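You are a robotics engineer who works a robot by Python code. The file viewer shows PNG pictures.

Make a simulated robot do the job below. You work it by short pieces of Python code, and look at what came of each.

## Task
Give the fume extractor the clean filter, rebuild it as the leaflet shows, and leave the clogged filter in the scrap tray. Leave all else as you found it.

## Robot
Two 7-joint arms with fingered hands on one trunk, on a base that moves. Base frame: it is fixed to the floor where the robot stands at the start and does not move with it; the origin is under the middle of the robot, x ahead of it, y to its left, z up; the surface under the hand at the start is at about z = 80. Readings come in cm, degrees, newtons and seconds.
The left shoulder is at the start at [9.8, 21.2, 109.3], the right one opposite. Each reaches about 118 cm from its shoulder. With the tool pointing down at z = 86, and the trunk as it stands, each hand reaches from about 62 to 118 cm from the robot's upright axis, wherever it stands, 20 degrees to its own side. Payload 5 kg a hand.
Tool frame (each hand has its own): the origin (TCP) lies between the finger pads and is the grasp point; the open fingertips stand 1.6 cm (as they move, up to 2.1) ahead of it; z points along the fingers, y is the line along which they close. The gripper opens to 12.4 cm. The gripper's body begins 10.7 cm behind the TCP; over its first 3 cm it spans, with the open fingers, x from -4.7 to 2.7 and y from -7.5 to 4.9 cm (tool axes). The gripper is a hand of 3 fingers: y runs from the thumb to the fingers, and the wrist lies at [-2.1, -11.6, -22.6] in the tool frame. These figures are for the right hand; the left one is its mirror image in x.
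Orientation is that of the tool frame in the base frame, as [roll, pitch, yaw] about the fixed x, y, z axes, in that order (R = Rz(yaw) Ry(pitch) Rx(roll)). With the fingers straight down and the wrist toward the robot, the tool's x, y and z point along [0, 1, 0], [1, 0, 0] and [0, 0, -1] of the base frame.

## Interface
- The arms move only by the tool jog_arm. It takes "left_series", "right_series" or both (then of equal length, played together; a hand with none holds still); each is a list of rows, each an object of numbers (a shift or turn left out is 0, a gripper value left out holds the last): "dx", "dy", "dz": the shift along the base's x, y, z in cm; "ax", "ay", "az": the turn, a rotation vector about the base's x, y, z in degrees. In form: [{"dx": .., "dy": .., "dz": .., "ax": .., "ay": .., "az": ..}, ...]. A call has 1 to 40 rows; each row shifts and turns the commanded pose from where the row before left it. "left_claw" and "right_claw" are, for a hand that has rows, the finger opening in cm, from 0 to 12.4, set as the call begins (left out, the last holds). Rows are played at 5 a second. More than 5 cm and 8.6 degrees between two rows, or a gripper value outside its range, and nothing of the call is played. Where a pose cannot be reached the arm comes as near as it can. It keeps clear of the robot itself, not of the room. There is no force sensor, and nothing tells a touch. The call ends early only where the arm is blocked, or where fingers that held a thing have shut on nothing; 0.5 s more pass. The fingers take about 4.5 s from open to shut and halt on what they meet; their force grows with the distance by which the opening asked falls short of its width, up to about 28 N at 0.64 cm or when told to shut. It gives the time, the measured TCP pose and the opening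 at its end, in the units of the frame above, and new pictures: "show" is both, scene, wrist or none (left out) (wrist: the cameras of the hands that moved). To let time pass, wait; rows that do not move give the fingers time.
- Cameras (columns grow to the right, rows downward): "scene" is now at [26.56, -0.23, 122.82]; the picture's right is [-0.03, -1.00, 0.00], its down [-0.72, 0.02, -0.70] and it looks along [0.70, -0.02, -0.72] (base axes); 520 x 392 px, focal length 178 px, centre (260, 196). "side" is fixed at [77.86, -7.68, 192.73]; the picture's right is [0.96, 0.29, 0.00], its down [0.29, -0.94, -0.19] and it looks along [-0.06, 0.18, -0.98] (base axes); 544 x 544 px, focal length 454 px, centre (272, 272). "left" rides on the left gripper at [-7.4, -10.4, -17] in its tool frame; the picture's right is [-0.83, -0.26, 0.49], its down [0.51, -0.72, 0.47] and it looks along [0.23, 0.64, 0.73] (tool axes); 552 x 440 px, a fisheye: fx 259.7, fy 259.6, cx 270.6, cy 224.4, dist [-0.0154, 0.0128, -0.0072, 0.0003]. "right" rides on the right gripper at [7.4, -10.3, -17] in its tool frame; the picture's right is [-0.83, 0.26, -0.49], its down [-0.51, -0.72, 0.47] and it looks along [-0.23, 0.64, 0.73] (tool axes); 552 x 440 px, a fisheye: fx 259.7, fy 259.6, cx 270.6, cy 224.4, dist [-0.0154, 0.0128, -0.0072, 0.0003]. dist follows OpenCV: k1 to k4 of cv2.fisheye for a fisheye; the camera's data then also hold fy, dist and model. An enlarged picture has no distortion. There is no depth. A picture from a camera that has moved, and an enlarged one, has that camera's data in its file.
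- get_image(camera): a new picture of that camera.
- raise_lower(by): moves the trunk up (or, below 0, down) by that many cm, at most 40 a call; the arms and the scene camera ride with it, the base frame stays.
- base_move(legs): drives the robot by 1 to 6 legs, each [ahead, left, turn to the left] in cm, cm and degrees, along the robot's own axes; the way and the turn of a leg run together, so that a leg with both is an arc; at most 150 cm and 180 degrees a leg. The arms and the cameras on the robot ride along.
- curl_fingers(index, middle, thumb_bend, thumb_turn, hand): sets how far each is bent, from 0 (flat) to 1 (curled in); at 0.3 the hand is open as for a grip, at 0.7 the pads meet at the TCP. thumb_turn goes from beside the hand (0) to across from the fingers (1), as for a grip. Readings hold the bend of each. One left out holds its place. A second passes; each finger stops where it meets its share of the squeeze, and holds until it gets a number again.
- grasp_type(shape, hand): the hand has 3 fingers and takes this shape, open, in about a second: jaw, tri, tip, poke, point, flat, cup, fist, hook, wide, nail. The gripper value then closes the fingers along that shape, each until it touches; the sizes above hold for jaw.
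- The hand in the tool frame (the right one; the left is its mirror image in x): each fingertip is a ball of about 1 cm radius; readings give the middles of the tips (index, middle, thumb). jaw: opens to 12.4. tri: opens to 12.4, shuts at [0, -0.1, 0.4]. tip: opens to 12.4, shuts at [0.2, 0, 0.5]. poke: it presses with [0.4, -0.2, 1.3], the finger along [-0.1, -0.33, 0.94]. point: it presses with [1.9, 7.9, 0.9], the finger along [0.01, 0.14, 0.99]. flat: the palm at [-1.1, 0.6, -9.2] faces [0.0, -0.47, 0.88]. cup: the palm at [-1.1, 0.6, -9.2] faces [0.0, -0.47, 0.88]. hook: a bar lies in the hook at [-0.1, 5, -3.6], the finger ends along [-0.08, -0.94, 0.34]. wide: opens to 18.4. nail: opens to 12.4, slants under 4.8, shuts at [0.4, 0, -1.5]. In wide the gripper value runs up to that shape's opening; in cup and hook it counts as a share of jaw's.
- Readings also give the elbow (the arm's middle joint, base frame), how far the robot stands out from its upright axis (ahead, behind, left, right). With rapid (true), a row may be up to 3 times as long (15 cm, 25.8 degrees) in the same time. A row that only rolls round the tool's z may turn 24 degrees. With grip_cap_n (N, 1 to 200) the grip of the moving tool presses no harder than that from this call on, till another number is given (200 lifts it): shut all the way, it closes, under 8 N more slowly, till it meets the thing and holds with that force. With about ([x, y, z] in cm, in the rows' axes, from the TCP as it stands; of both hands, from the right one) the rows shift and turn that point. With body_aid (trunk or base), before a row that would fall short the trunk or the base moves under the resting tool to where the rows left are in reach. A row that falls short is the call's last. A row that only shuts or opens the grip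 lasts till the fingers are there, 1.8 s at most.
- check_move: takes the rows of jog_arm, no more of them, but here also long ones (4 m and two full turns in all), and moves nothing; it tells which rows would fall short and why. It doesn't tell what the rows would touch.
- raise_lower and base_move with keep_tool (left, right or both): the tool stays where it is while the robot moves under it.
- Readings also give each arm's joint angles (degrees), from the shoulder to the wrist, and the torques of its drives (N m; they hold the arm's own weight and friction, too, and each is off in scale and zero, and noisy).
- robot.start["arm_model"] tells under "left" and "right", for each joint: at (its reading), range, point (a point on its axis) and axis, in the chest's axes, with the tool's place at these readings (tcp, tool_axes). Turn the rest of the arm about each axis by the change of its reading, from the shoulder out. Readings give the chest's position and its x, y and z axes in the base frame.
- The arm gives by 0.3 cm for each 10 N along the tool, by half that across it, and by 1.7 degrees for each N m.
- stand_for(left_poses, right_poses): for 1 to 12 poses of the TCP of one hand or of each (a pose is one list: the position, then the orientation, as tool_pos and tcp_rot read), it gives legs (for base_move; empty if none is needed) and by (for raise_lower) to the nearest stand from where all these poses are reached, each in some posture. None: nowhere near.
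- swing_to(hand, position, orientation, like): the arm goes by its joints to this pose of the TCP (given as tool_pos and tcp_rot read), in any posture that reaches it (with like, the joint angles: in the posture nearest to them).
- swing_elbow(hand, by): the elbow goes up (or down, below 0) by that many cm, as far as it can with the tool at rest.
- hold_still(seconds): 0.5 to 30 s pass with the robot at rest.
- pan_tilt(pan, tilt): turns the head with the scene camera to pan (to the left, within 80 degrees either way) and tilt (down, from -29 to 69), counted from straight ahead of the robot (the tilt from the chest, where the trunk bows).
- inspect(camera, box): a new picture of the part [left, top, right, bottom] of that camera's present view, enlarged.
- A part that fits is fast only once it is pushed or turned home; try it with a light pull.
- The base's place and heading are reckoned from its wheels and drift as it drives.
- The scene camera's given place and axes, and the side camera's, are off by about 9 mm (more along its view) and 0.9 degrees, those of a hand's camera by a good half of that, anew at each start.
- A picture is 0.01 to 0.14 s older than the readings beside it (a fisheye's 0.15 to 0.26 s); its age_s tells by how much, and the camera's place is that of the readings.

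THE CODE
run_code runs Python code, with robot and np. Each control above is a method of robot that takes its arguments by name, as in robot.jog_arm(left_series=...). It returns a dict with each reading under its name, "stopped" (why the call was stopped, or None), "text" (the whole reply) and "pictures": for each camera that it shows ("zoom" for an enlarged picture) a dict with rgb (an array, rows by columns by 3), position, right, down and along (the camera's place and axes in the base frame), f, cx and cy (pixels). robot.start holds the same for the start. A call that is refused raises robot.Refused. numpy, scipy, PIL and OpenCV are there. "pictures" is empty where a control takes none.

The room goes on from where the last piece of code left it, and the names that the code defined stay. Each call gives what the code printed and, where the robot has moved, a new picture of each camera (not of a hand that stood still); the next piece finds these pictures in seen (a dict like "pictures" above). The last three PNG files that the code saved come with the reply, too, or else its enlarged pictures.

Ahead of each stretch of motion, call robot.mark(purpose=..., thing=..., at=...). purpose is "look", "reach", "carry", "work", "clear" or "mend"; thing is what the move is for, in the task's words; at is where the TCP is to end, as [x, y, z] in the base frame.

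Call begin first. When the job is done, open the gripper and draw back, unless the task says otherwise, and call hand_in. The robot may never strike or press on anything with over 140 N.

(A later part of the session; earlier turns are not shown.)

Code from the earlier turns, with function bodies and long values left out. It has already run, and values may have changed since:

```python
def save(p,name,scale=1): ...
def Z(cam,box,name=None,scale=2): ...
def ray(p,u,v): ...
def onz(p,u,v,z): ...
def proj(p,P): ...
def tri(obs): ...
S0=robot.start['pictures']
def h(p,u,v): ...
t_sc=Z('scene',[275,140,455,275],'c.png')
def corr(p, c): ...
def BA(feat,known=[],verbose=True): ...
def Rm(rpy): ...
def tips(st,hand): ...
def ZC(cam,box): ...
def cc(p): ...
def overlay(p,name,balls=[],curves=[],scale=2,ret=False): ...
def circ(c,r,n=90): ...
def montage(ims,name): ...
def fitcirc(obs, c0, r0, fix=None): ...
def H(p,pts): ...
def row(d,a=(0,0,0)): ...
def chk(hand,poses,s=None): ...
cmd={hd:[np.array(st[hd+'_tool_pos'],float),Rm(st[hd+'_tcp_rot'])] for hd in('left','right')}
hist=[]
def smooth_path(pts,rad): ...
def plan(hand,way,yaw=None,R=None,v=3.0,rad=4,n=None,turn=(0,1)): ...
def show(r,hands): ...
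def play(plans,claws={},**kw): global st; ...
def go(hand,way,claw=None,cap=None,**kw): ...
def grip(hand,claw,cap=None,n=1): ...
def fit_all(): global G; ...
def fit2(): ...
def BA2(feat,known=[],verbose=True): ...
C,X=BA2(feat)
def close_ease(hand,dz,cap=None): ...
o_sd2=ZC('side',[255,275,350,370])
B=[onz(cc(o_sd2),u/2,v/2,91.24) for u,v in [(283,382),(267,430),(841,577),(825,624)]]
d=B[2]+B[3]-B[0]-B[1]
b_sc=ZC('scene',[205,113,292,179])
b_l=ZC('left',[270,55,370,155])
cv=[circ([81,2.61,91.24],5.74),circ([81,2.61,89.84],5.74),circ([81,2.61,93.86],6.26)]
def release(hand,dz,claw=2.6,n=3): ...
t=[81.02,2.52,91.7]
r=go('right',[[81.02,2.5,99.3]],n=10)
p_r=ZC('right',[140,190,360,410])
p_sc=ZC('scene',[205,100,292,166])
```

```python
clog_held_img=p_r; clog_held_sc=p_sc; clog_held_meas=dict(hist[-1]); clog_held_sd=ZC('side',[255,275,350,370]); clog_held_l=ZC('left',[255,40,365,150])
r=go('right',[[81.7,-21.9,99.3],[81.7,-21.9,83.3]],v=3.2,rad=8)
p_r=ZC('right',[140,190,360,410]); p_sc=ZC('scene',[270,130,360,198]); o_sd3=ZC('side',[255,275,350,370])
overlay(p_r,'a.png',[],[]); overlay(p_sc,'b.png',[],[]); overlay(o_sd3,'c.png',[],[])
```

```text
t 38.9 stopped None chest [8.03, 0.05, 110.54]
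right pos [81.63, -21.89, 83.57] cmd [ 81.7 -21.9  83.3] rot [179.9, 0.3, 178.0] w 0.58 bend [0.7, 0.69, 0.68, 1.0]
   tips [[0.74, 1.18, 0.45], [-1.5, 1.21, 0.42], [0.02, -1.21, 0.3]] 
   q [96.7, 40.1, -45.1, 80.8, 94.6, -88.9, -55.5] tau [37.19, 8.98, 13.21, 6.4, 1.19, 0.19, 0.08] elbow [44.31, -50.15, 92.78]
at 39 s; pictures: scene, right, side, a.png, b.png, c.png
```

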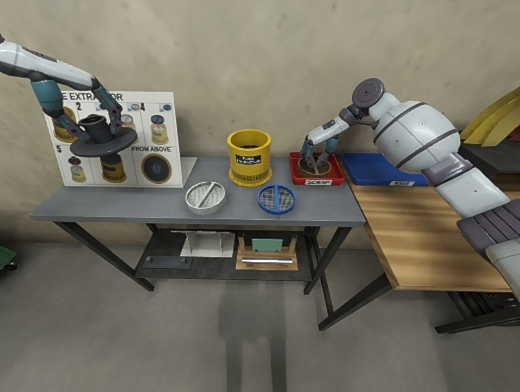

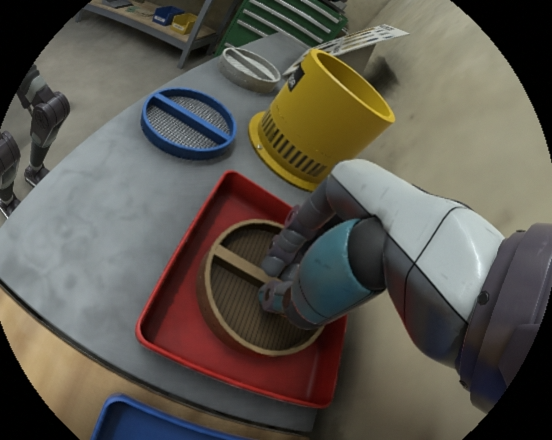

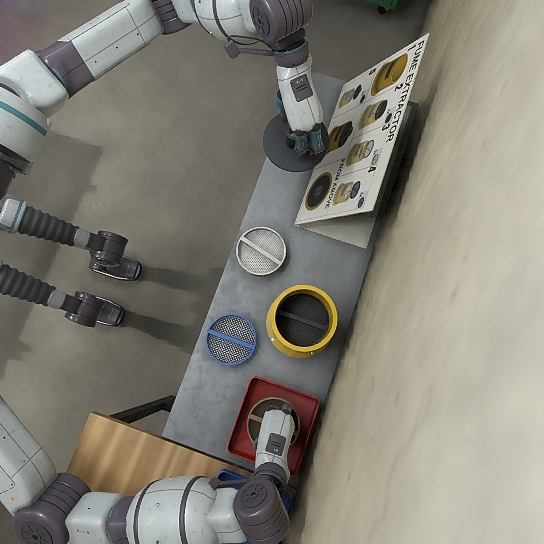

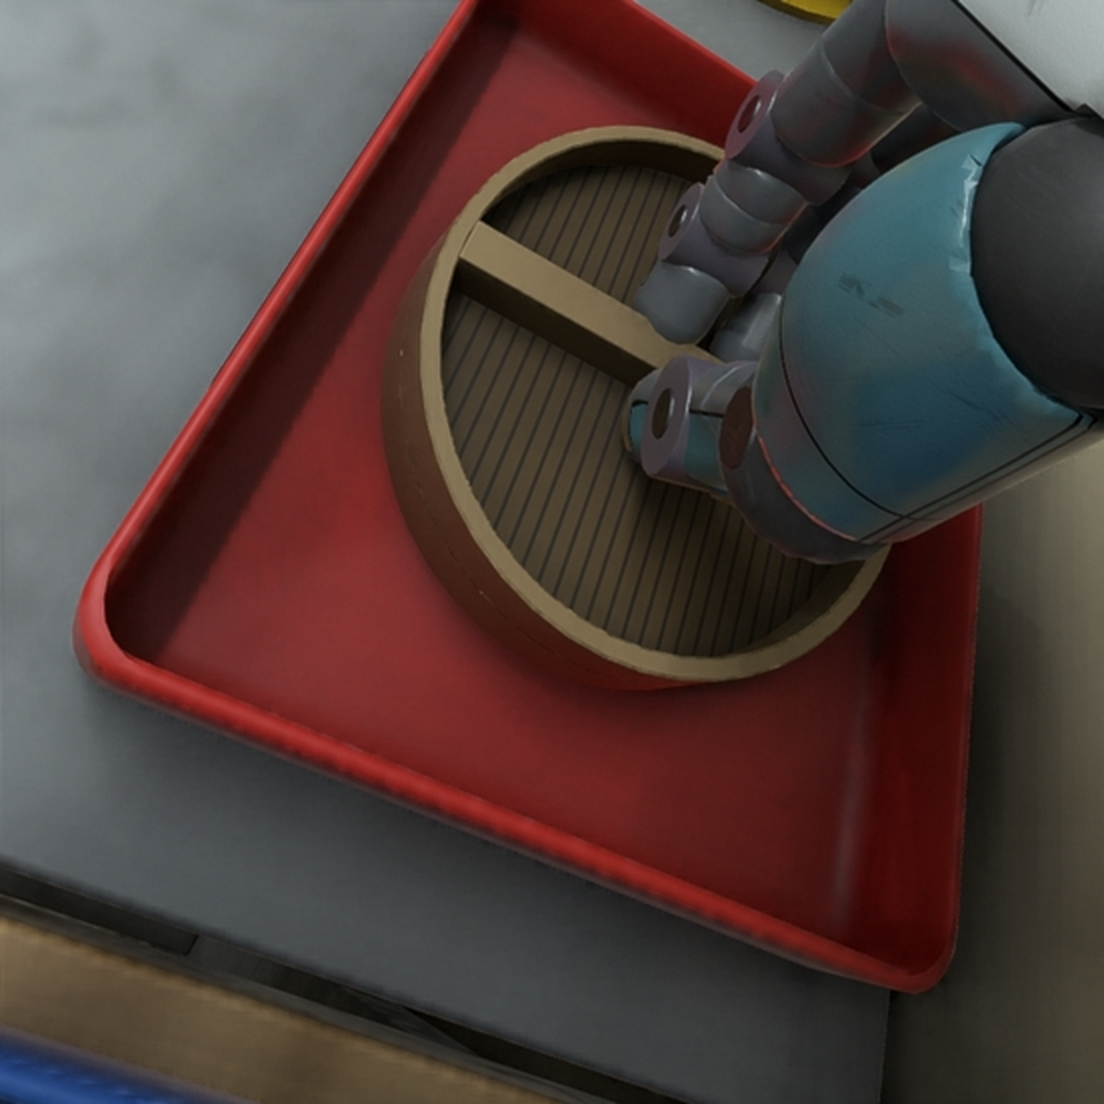

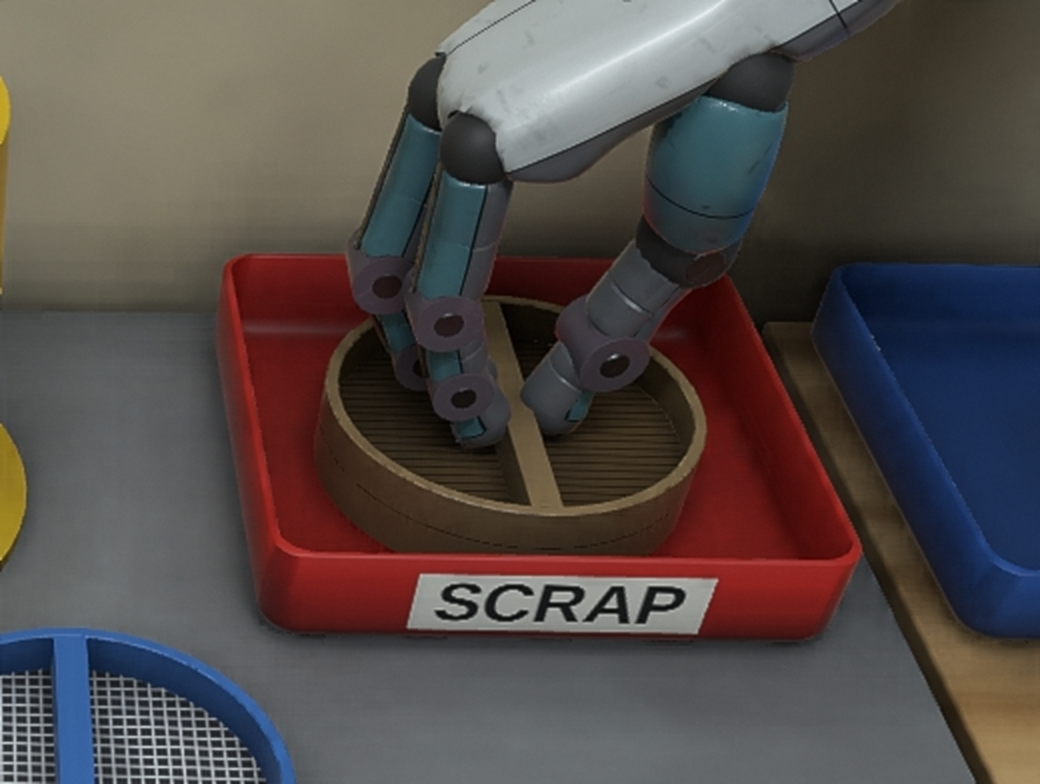

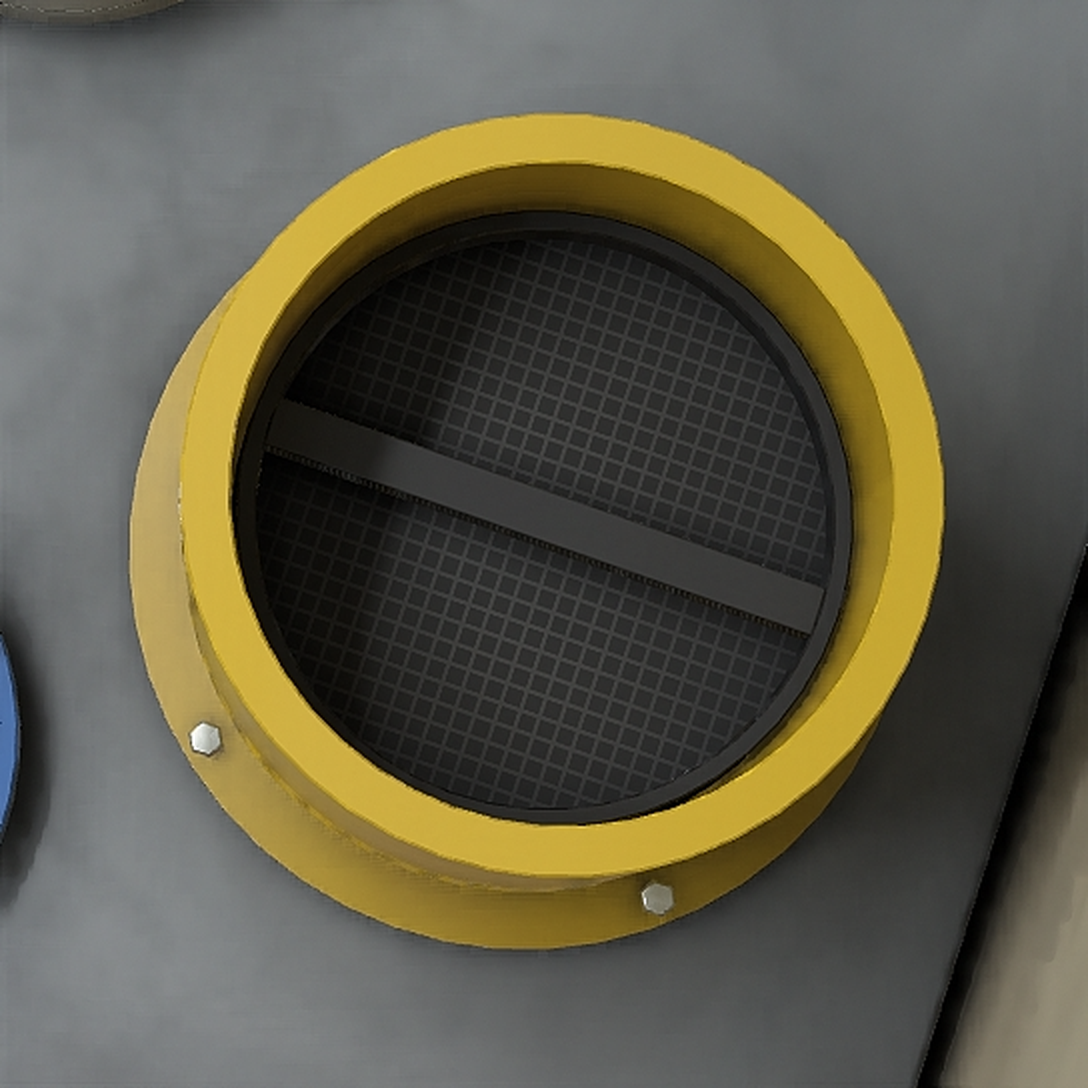

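```python
robot.mark(purpose='clear',thing="clogged filter",at=[81.7,-21.9,83.7])
r=release('right',0.4)
assert not r['stopped'] and r['right_width']>1.8
d=X['barFarL']+X['barFarR']-X['barNearL']-X['barNearR']; yawF=180+np.degrees(np.arctan2(d[1],d[0])); print(yawF)
t=[66.40,16.55,83.0]
robot.mark(purpose='reach',thing="clean filter",at=t)
r=go('right',[[81.7,-21.9,97.5],[66.4,16.55,97.5],t],yaw=yawF,v=4.0,rad=[9,8],turn=(.12,.8))
p_r=ZC('right',[140,190,360,410]); p_sc=ZC('scene',[165,150,255,218])
overlay(p_r,'a.png',[],[circ(G['ftop'][0][:3],G['ftop'][0][3])]); overlay(p_sc,'b.png',[],[])
```

```text
t 40.2 stopped None chest [8.12, 0.03, 110.57]
right pos [81.76, -21.91, 83.64] cmd [ 81.7 -21.9  83.7] rot [179.9, 0.2, 178.0] w 2.69 bend [0.62, 0.62, 0.61, 1.0]
   tips [[0.8, 2.26, 0.57], [-1.52, 2.25, 0.52], [0.0, -2.37, 0.34]] 
   q [96.8, 40.2, -45.1, 80.9, 94.6, -89.1, -55.5] tau [41.01, 10.12, 14.25, 8.06, 1.46, 0.39, 0.14] elbow [44.46, -50.07, 93.21]
162.9914033237834
t 45.4 stopped None chest [8.14, -0.01, 110.38]
right pos [66.43, 16.58, 83.27] cmd [66.4  16.55 83.  ] rot [-180.0, 0.2, 163.1] w 2.72 bend [0.62, 0.62, 0.61, 1.0]
   tips [[0.95, 2.18, 0.54], [-1.52, 2.25, 0.52], [0.0, -2.37, 0.34]] 
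   q [98.5, 19.4, -61.7, 105.9, 66.7, -76.3, 2.4] tau [33.66, 1.18, 13.44, 5.99, 0.26, 0.28, -0.11] elbow [51.47, -34.13, 89.54]
at 45 s; pictures: scene, right, side, a.png, b.png
```

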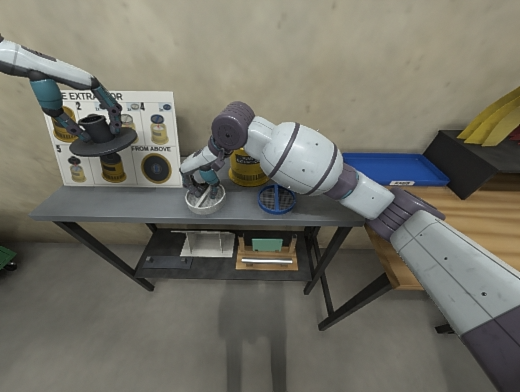

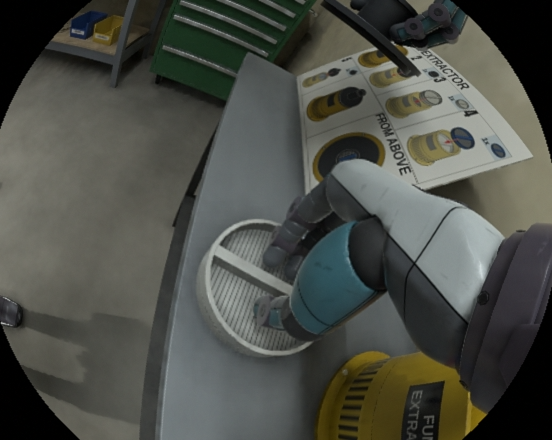

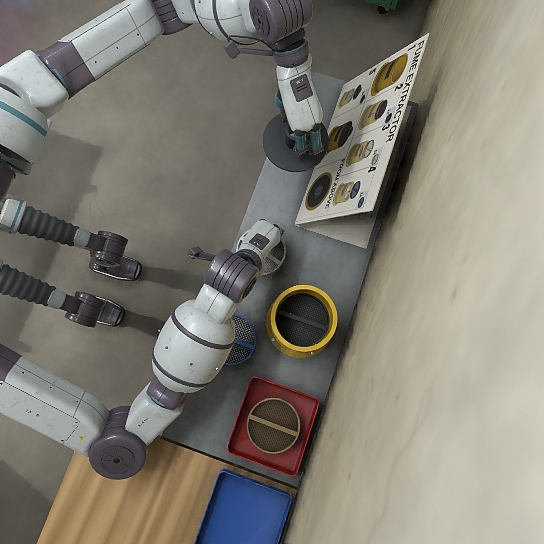

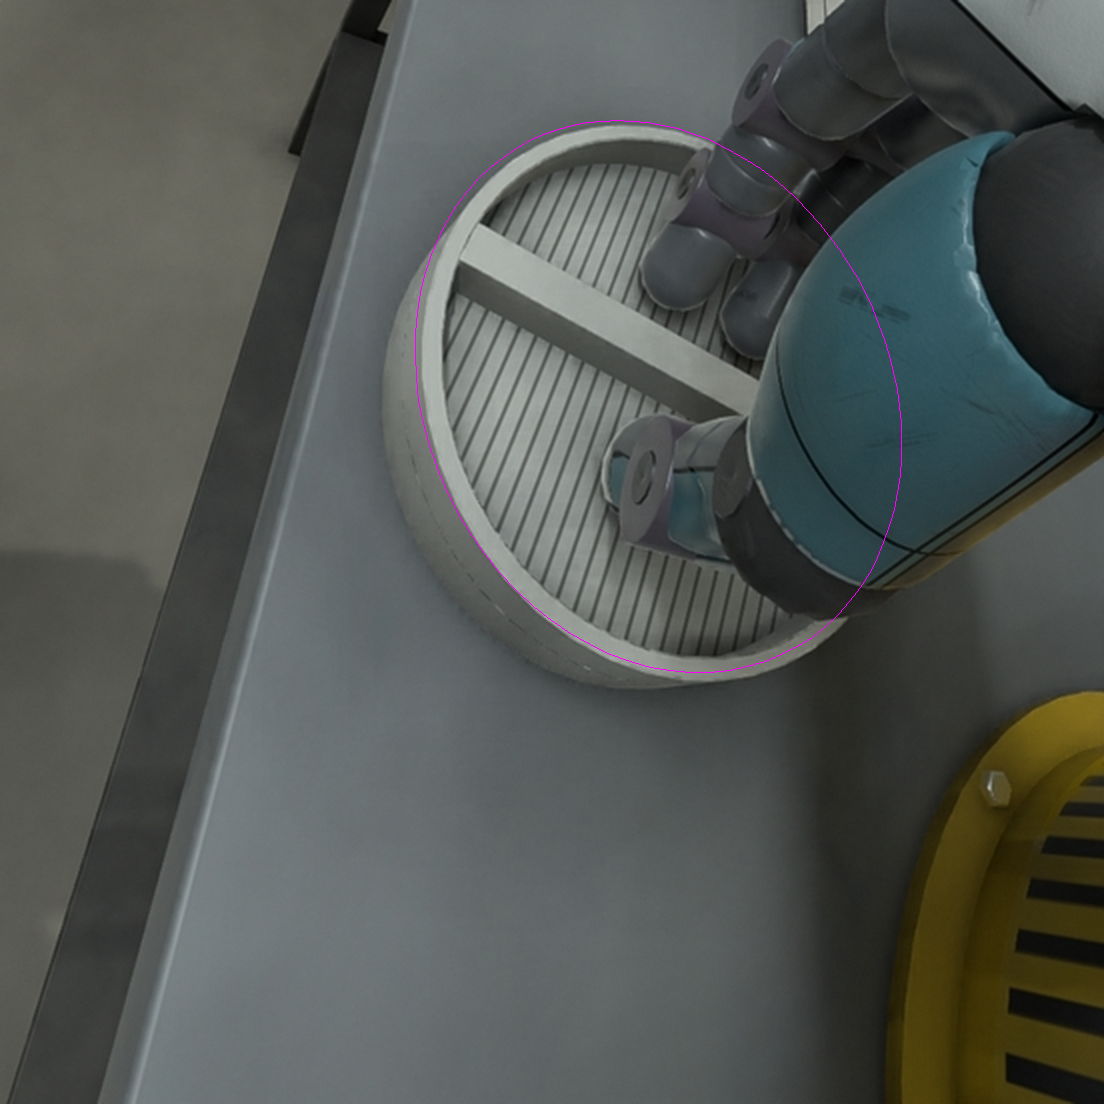

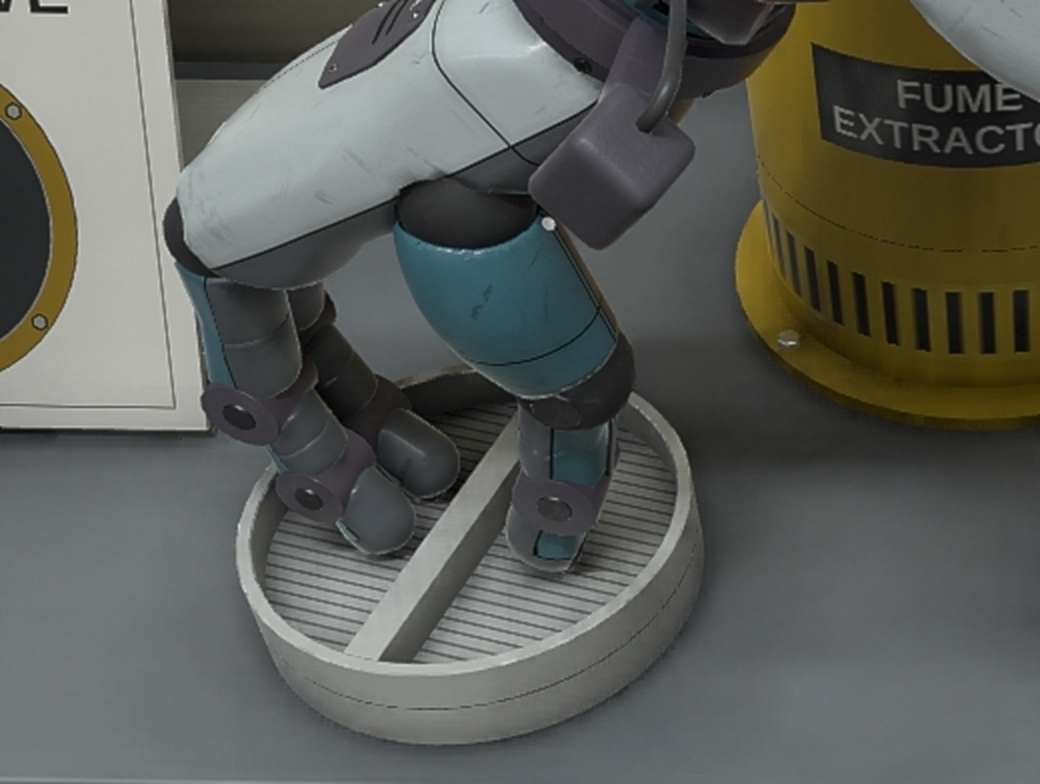

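```python
r=close_ease('right',0.13)
assert 0.3<r['right_width']<1.2
robot.mark(purpose='carry',thing="clean filter",at=[81.02,2.5,91.8])
r=go('right',[[66.4,16.55,99.8],[81.02,2.5,99.8],[81.02,2.5,98.0]],yaw=178,v=3.0,rad=[6,2.5],turn=(.15,.9))
p_r=ZC('right',[140,190,360,410]); p_sc=ZC('scene',[205,100,292,166]); p_l=ZC('left',[255,40,365,150]); p_sd=ZC('side',[255,275,350,370])
overlay(p_r,'a.png',[],[]); overlay(p_sc,'b.png',[],[]); overlay(p_sd,'c.png',[],[])
```

```text
t 46.7 stopped None chest [8.18, -0.0, 110.37]
right pos [66.44, 16.55, 83.14] cmd [66.4  16.55 83.13] rot [-180.0, 0.2, 163.2] w 1.36 bend [0.69, 0.68, 0.67, 1.0]
   tips [[0.88, 1.43, 0.33], [-1.46, 1.56, 0.37], [0.08, -1.03, 0.13]] 
   q [98.5, 19.3, -61.8, 105.9, 66.6, -76.3, 2.3] tau [36.19, 0.02, 13.15, 6.54, 0.44, 0.69, 0.16] elbow [51.96, -34.06, 89.42]
Traceback (most recent call last):
  File "code31", line 3, in <module>
    assert 0.3<r['right_width']<1.2
           ^^^^^^^^^^^^^^^^^^^^^^^^
AssertionError
at 47 s; pictures: scene, right, side
```

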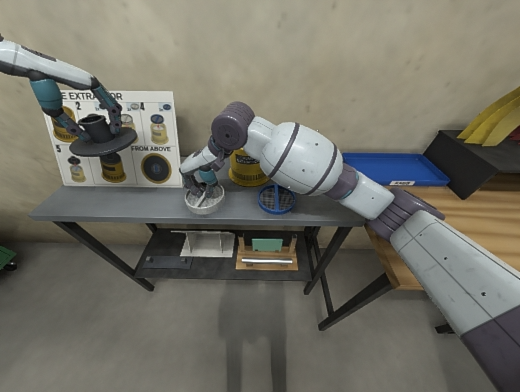

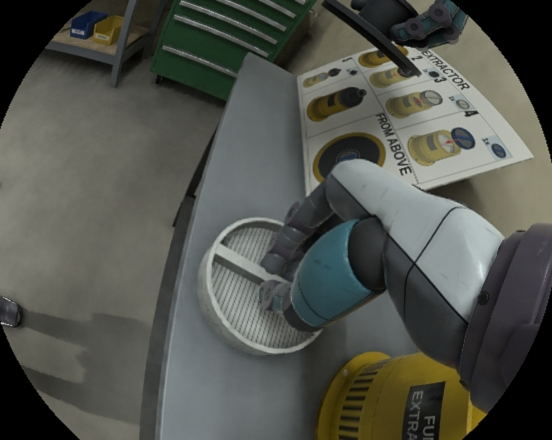

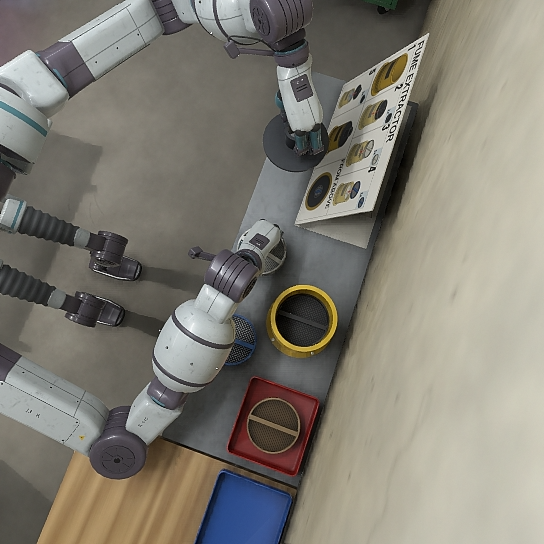

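```python
p_r=ZC('right',[140,190,360,410]); p_sc=ZC('scene',[165,150,255,218]); p_l=ZC('left',[335,140,440,245])
overlay(p_r,'a.png',[],[]); overlay(p_sc,'b.png',[],[]); overlay(p_l,'c.png',[],[])
r=robot.get_image(camera='right'); print(r['text'])
```

```text
taken
at 47 s; pictures: a.png, b.png, c.png
```

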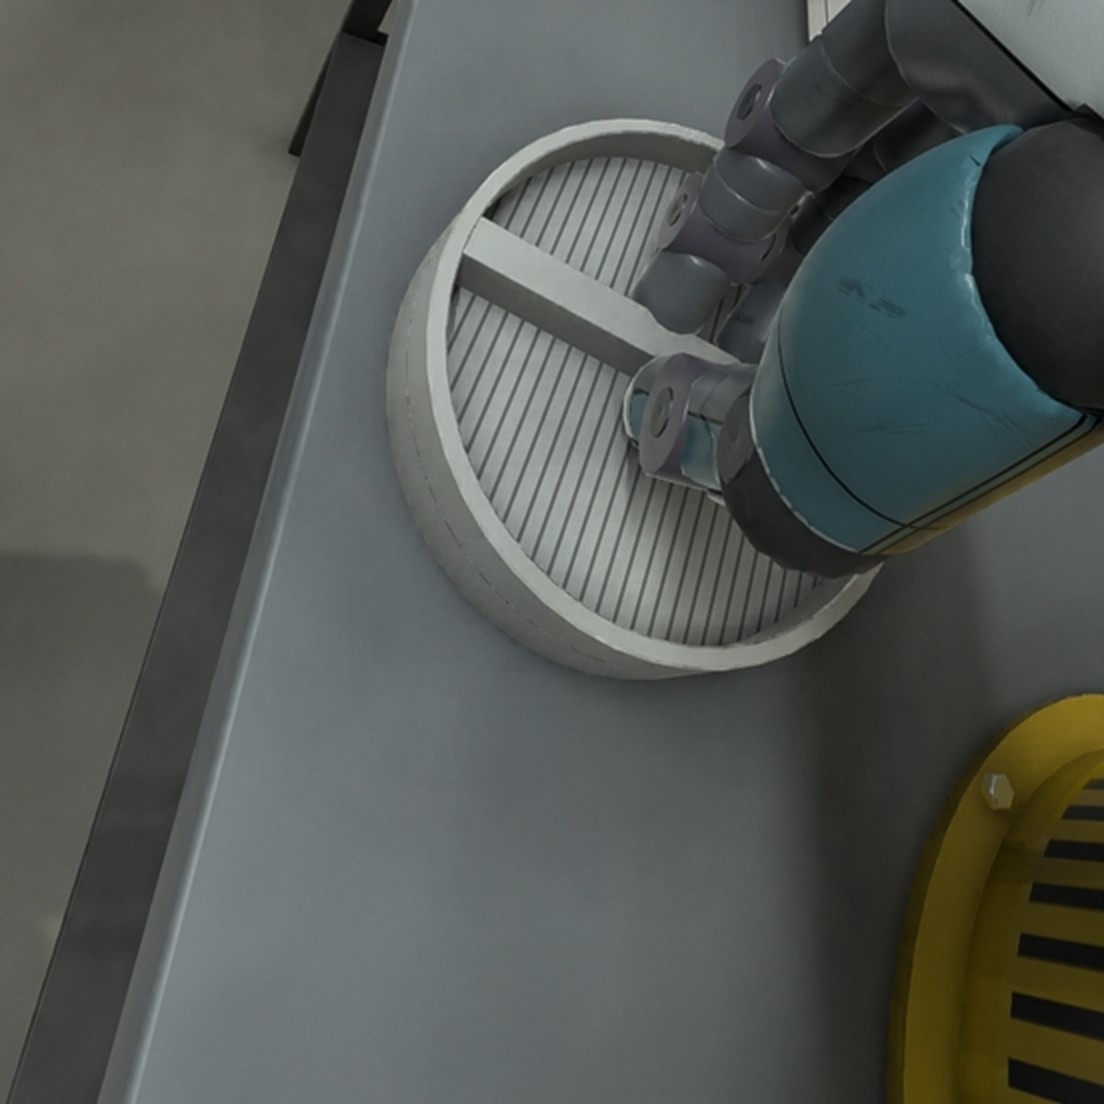

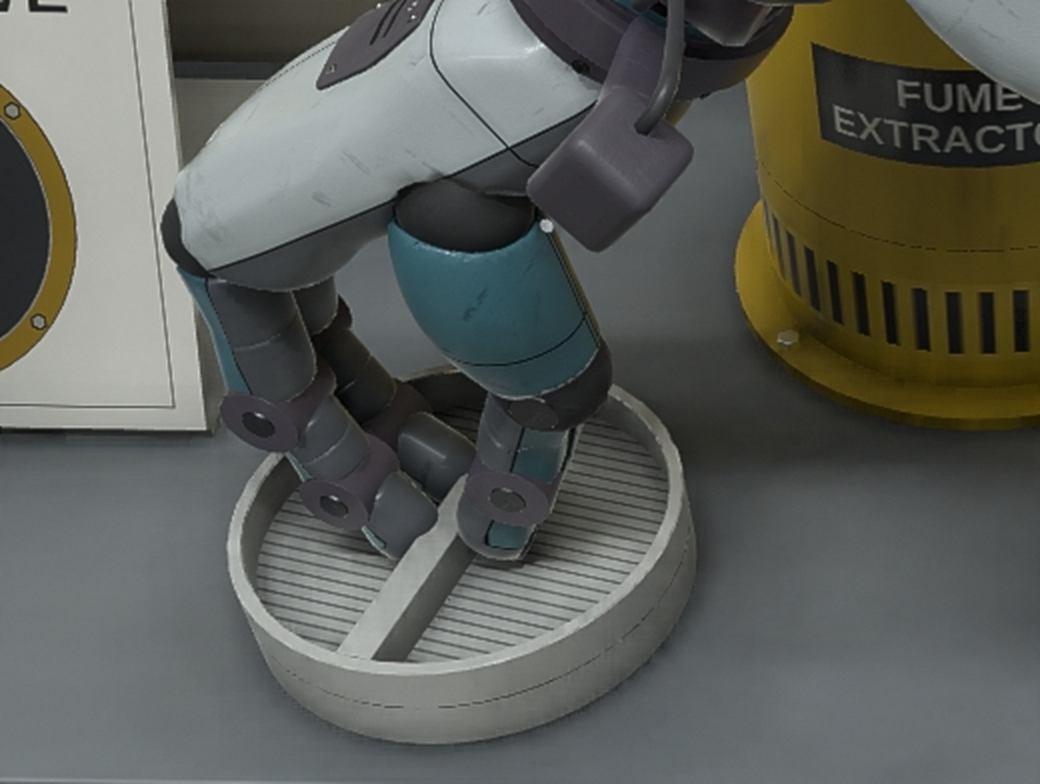

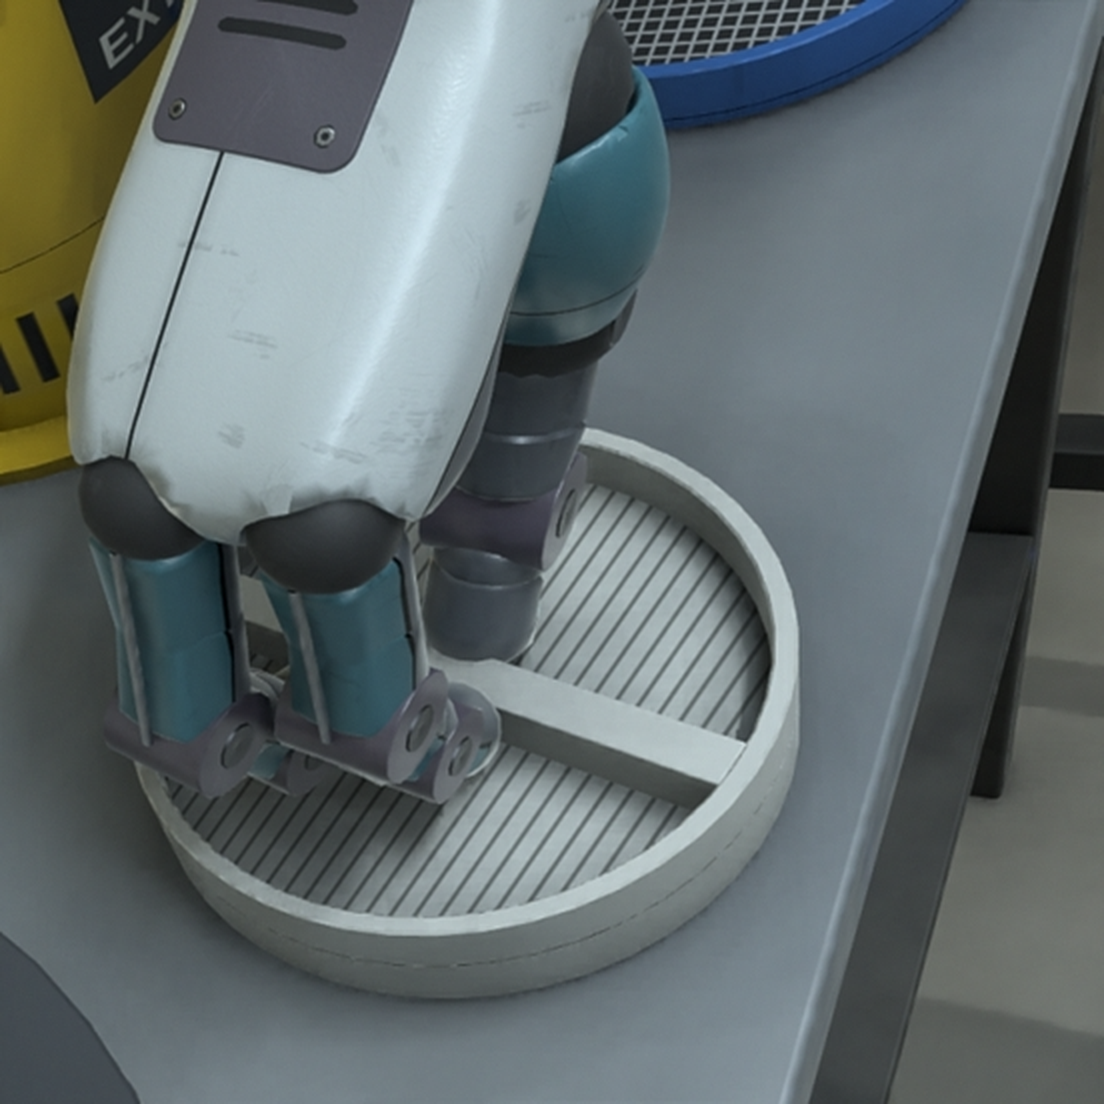

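```python
robot.mark(purpose='carry',thing="clean filter",at=[81.02,2.4,91.8])
r=go('right',[[66.4,16.55,86]],n=5)
p_r=ZC('right',[140,190,360,410]); p_sc=ZC('scene',[165,150,255,218])
overlay(p_r,'a.png',[],[]); overlay(p_sc,'b.png',[],[])
```

```text
t 48.2 stopped None chest [8.23, -0.02, 110.42]
right pos [66.23, 16.55, 86.05] cmd [66.4  16.55 86.  ] rot [-179.8, 0.2, 163.0] w 1.28 bend [0.69, 0.68, 0.67, 1.0]
   tips [[0.88, 1.43, 0.33], [-1.54, 1.41, 0.44], [0.12, -1.01, 0.09]] 
   q [100.9, 19.1, -61.0, 106.2, 68.6, -77.9, 3.5] tau [37.47, -0.76, 16.63, 6.54, 0.42, 1.37, 0.22] elbow [52.39, -33.93, 91.25]
at 48 s; pictures: scene, right, side, a.png, b.png
```

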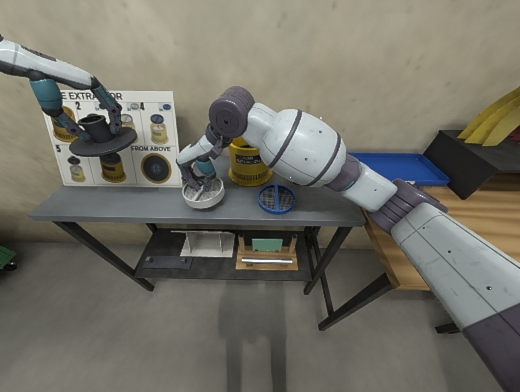

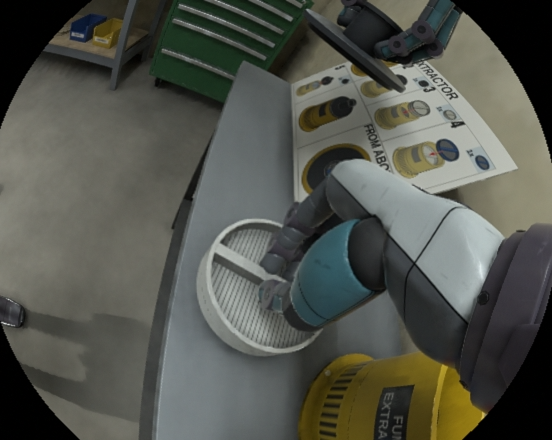

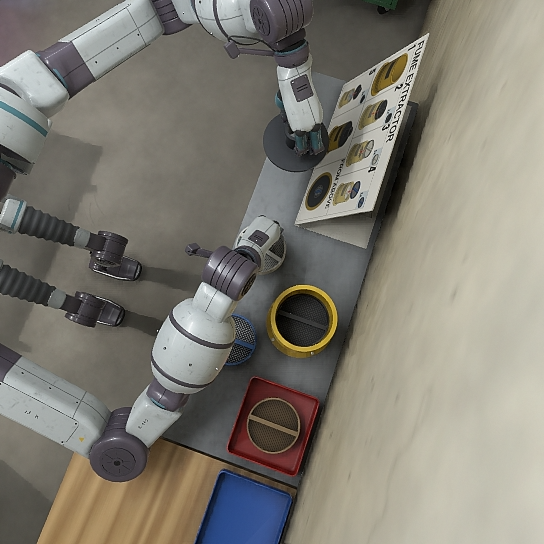

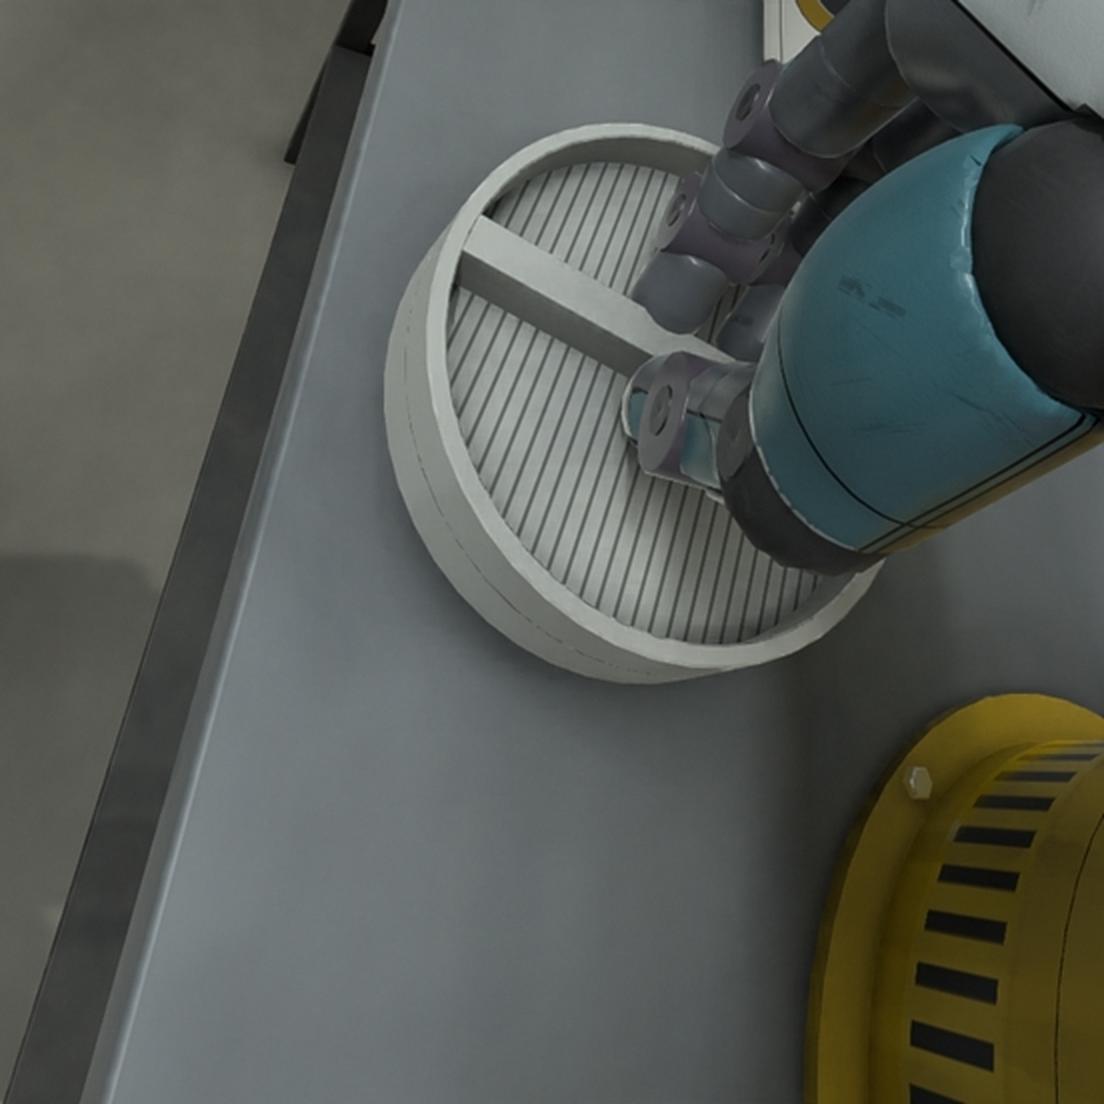

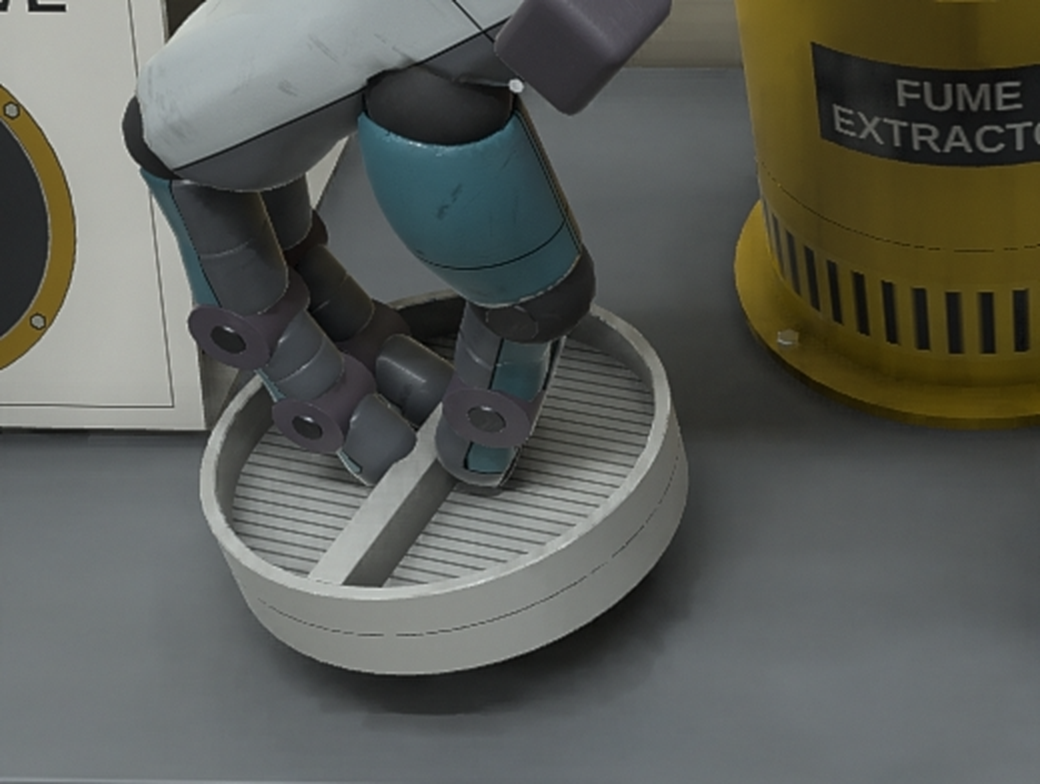

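```python
r=go('right',[[66.4,16.55,99.8],[81.02,2.45,99.8],[81.02,2.45,98.2]],yaw=178,v=3.0,rad=[6,2.5],turn=(.1,.9))
p_r=ZC('right',[140,190,360,410]); p_sc=ZC('scene',[205,100,292,166]); p_l=ZC('left',[255,40,365,150]); p_sd=ZC('side',[255,275,350,370])
overlay(p_r,'a.png',[],[]); overlay(p_sc,'b.png',[],[]); overlay(p_l,'c.png',[],[])
```

```text
t 51.9 stopped None chest [8.15, 0.05, 110.52]
right pos [81.07, 2.55, 98.2] cmd [81.02  2.45 98.2 ] rot [-179.8, 0.0, 177.9] w 1.12 bend [0.69, 0.68, 0.67, 1.0]
   tips [[0.78, 1.44, 0.39], [-1.6, 1.38, 0.33], [0.1, -1.06, 0.26]] 
   q [111.1, 21.3, -50.5, 80.6, 90.4, -89.8, -33.4] tau [45.17, 2.4, 15.24, 6.96, 1.15, 0.98, 0.15] elbow [54.19, -35.83, 99.89]
at 52 s; pictures: scene, right, side, a.png, b.png, c.png
```

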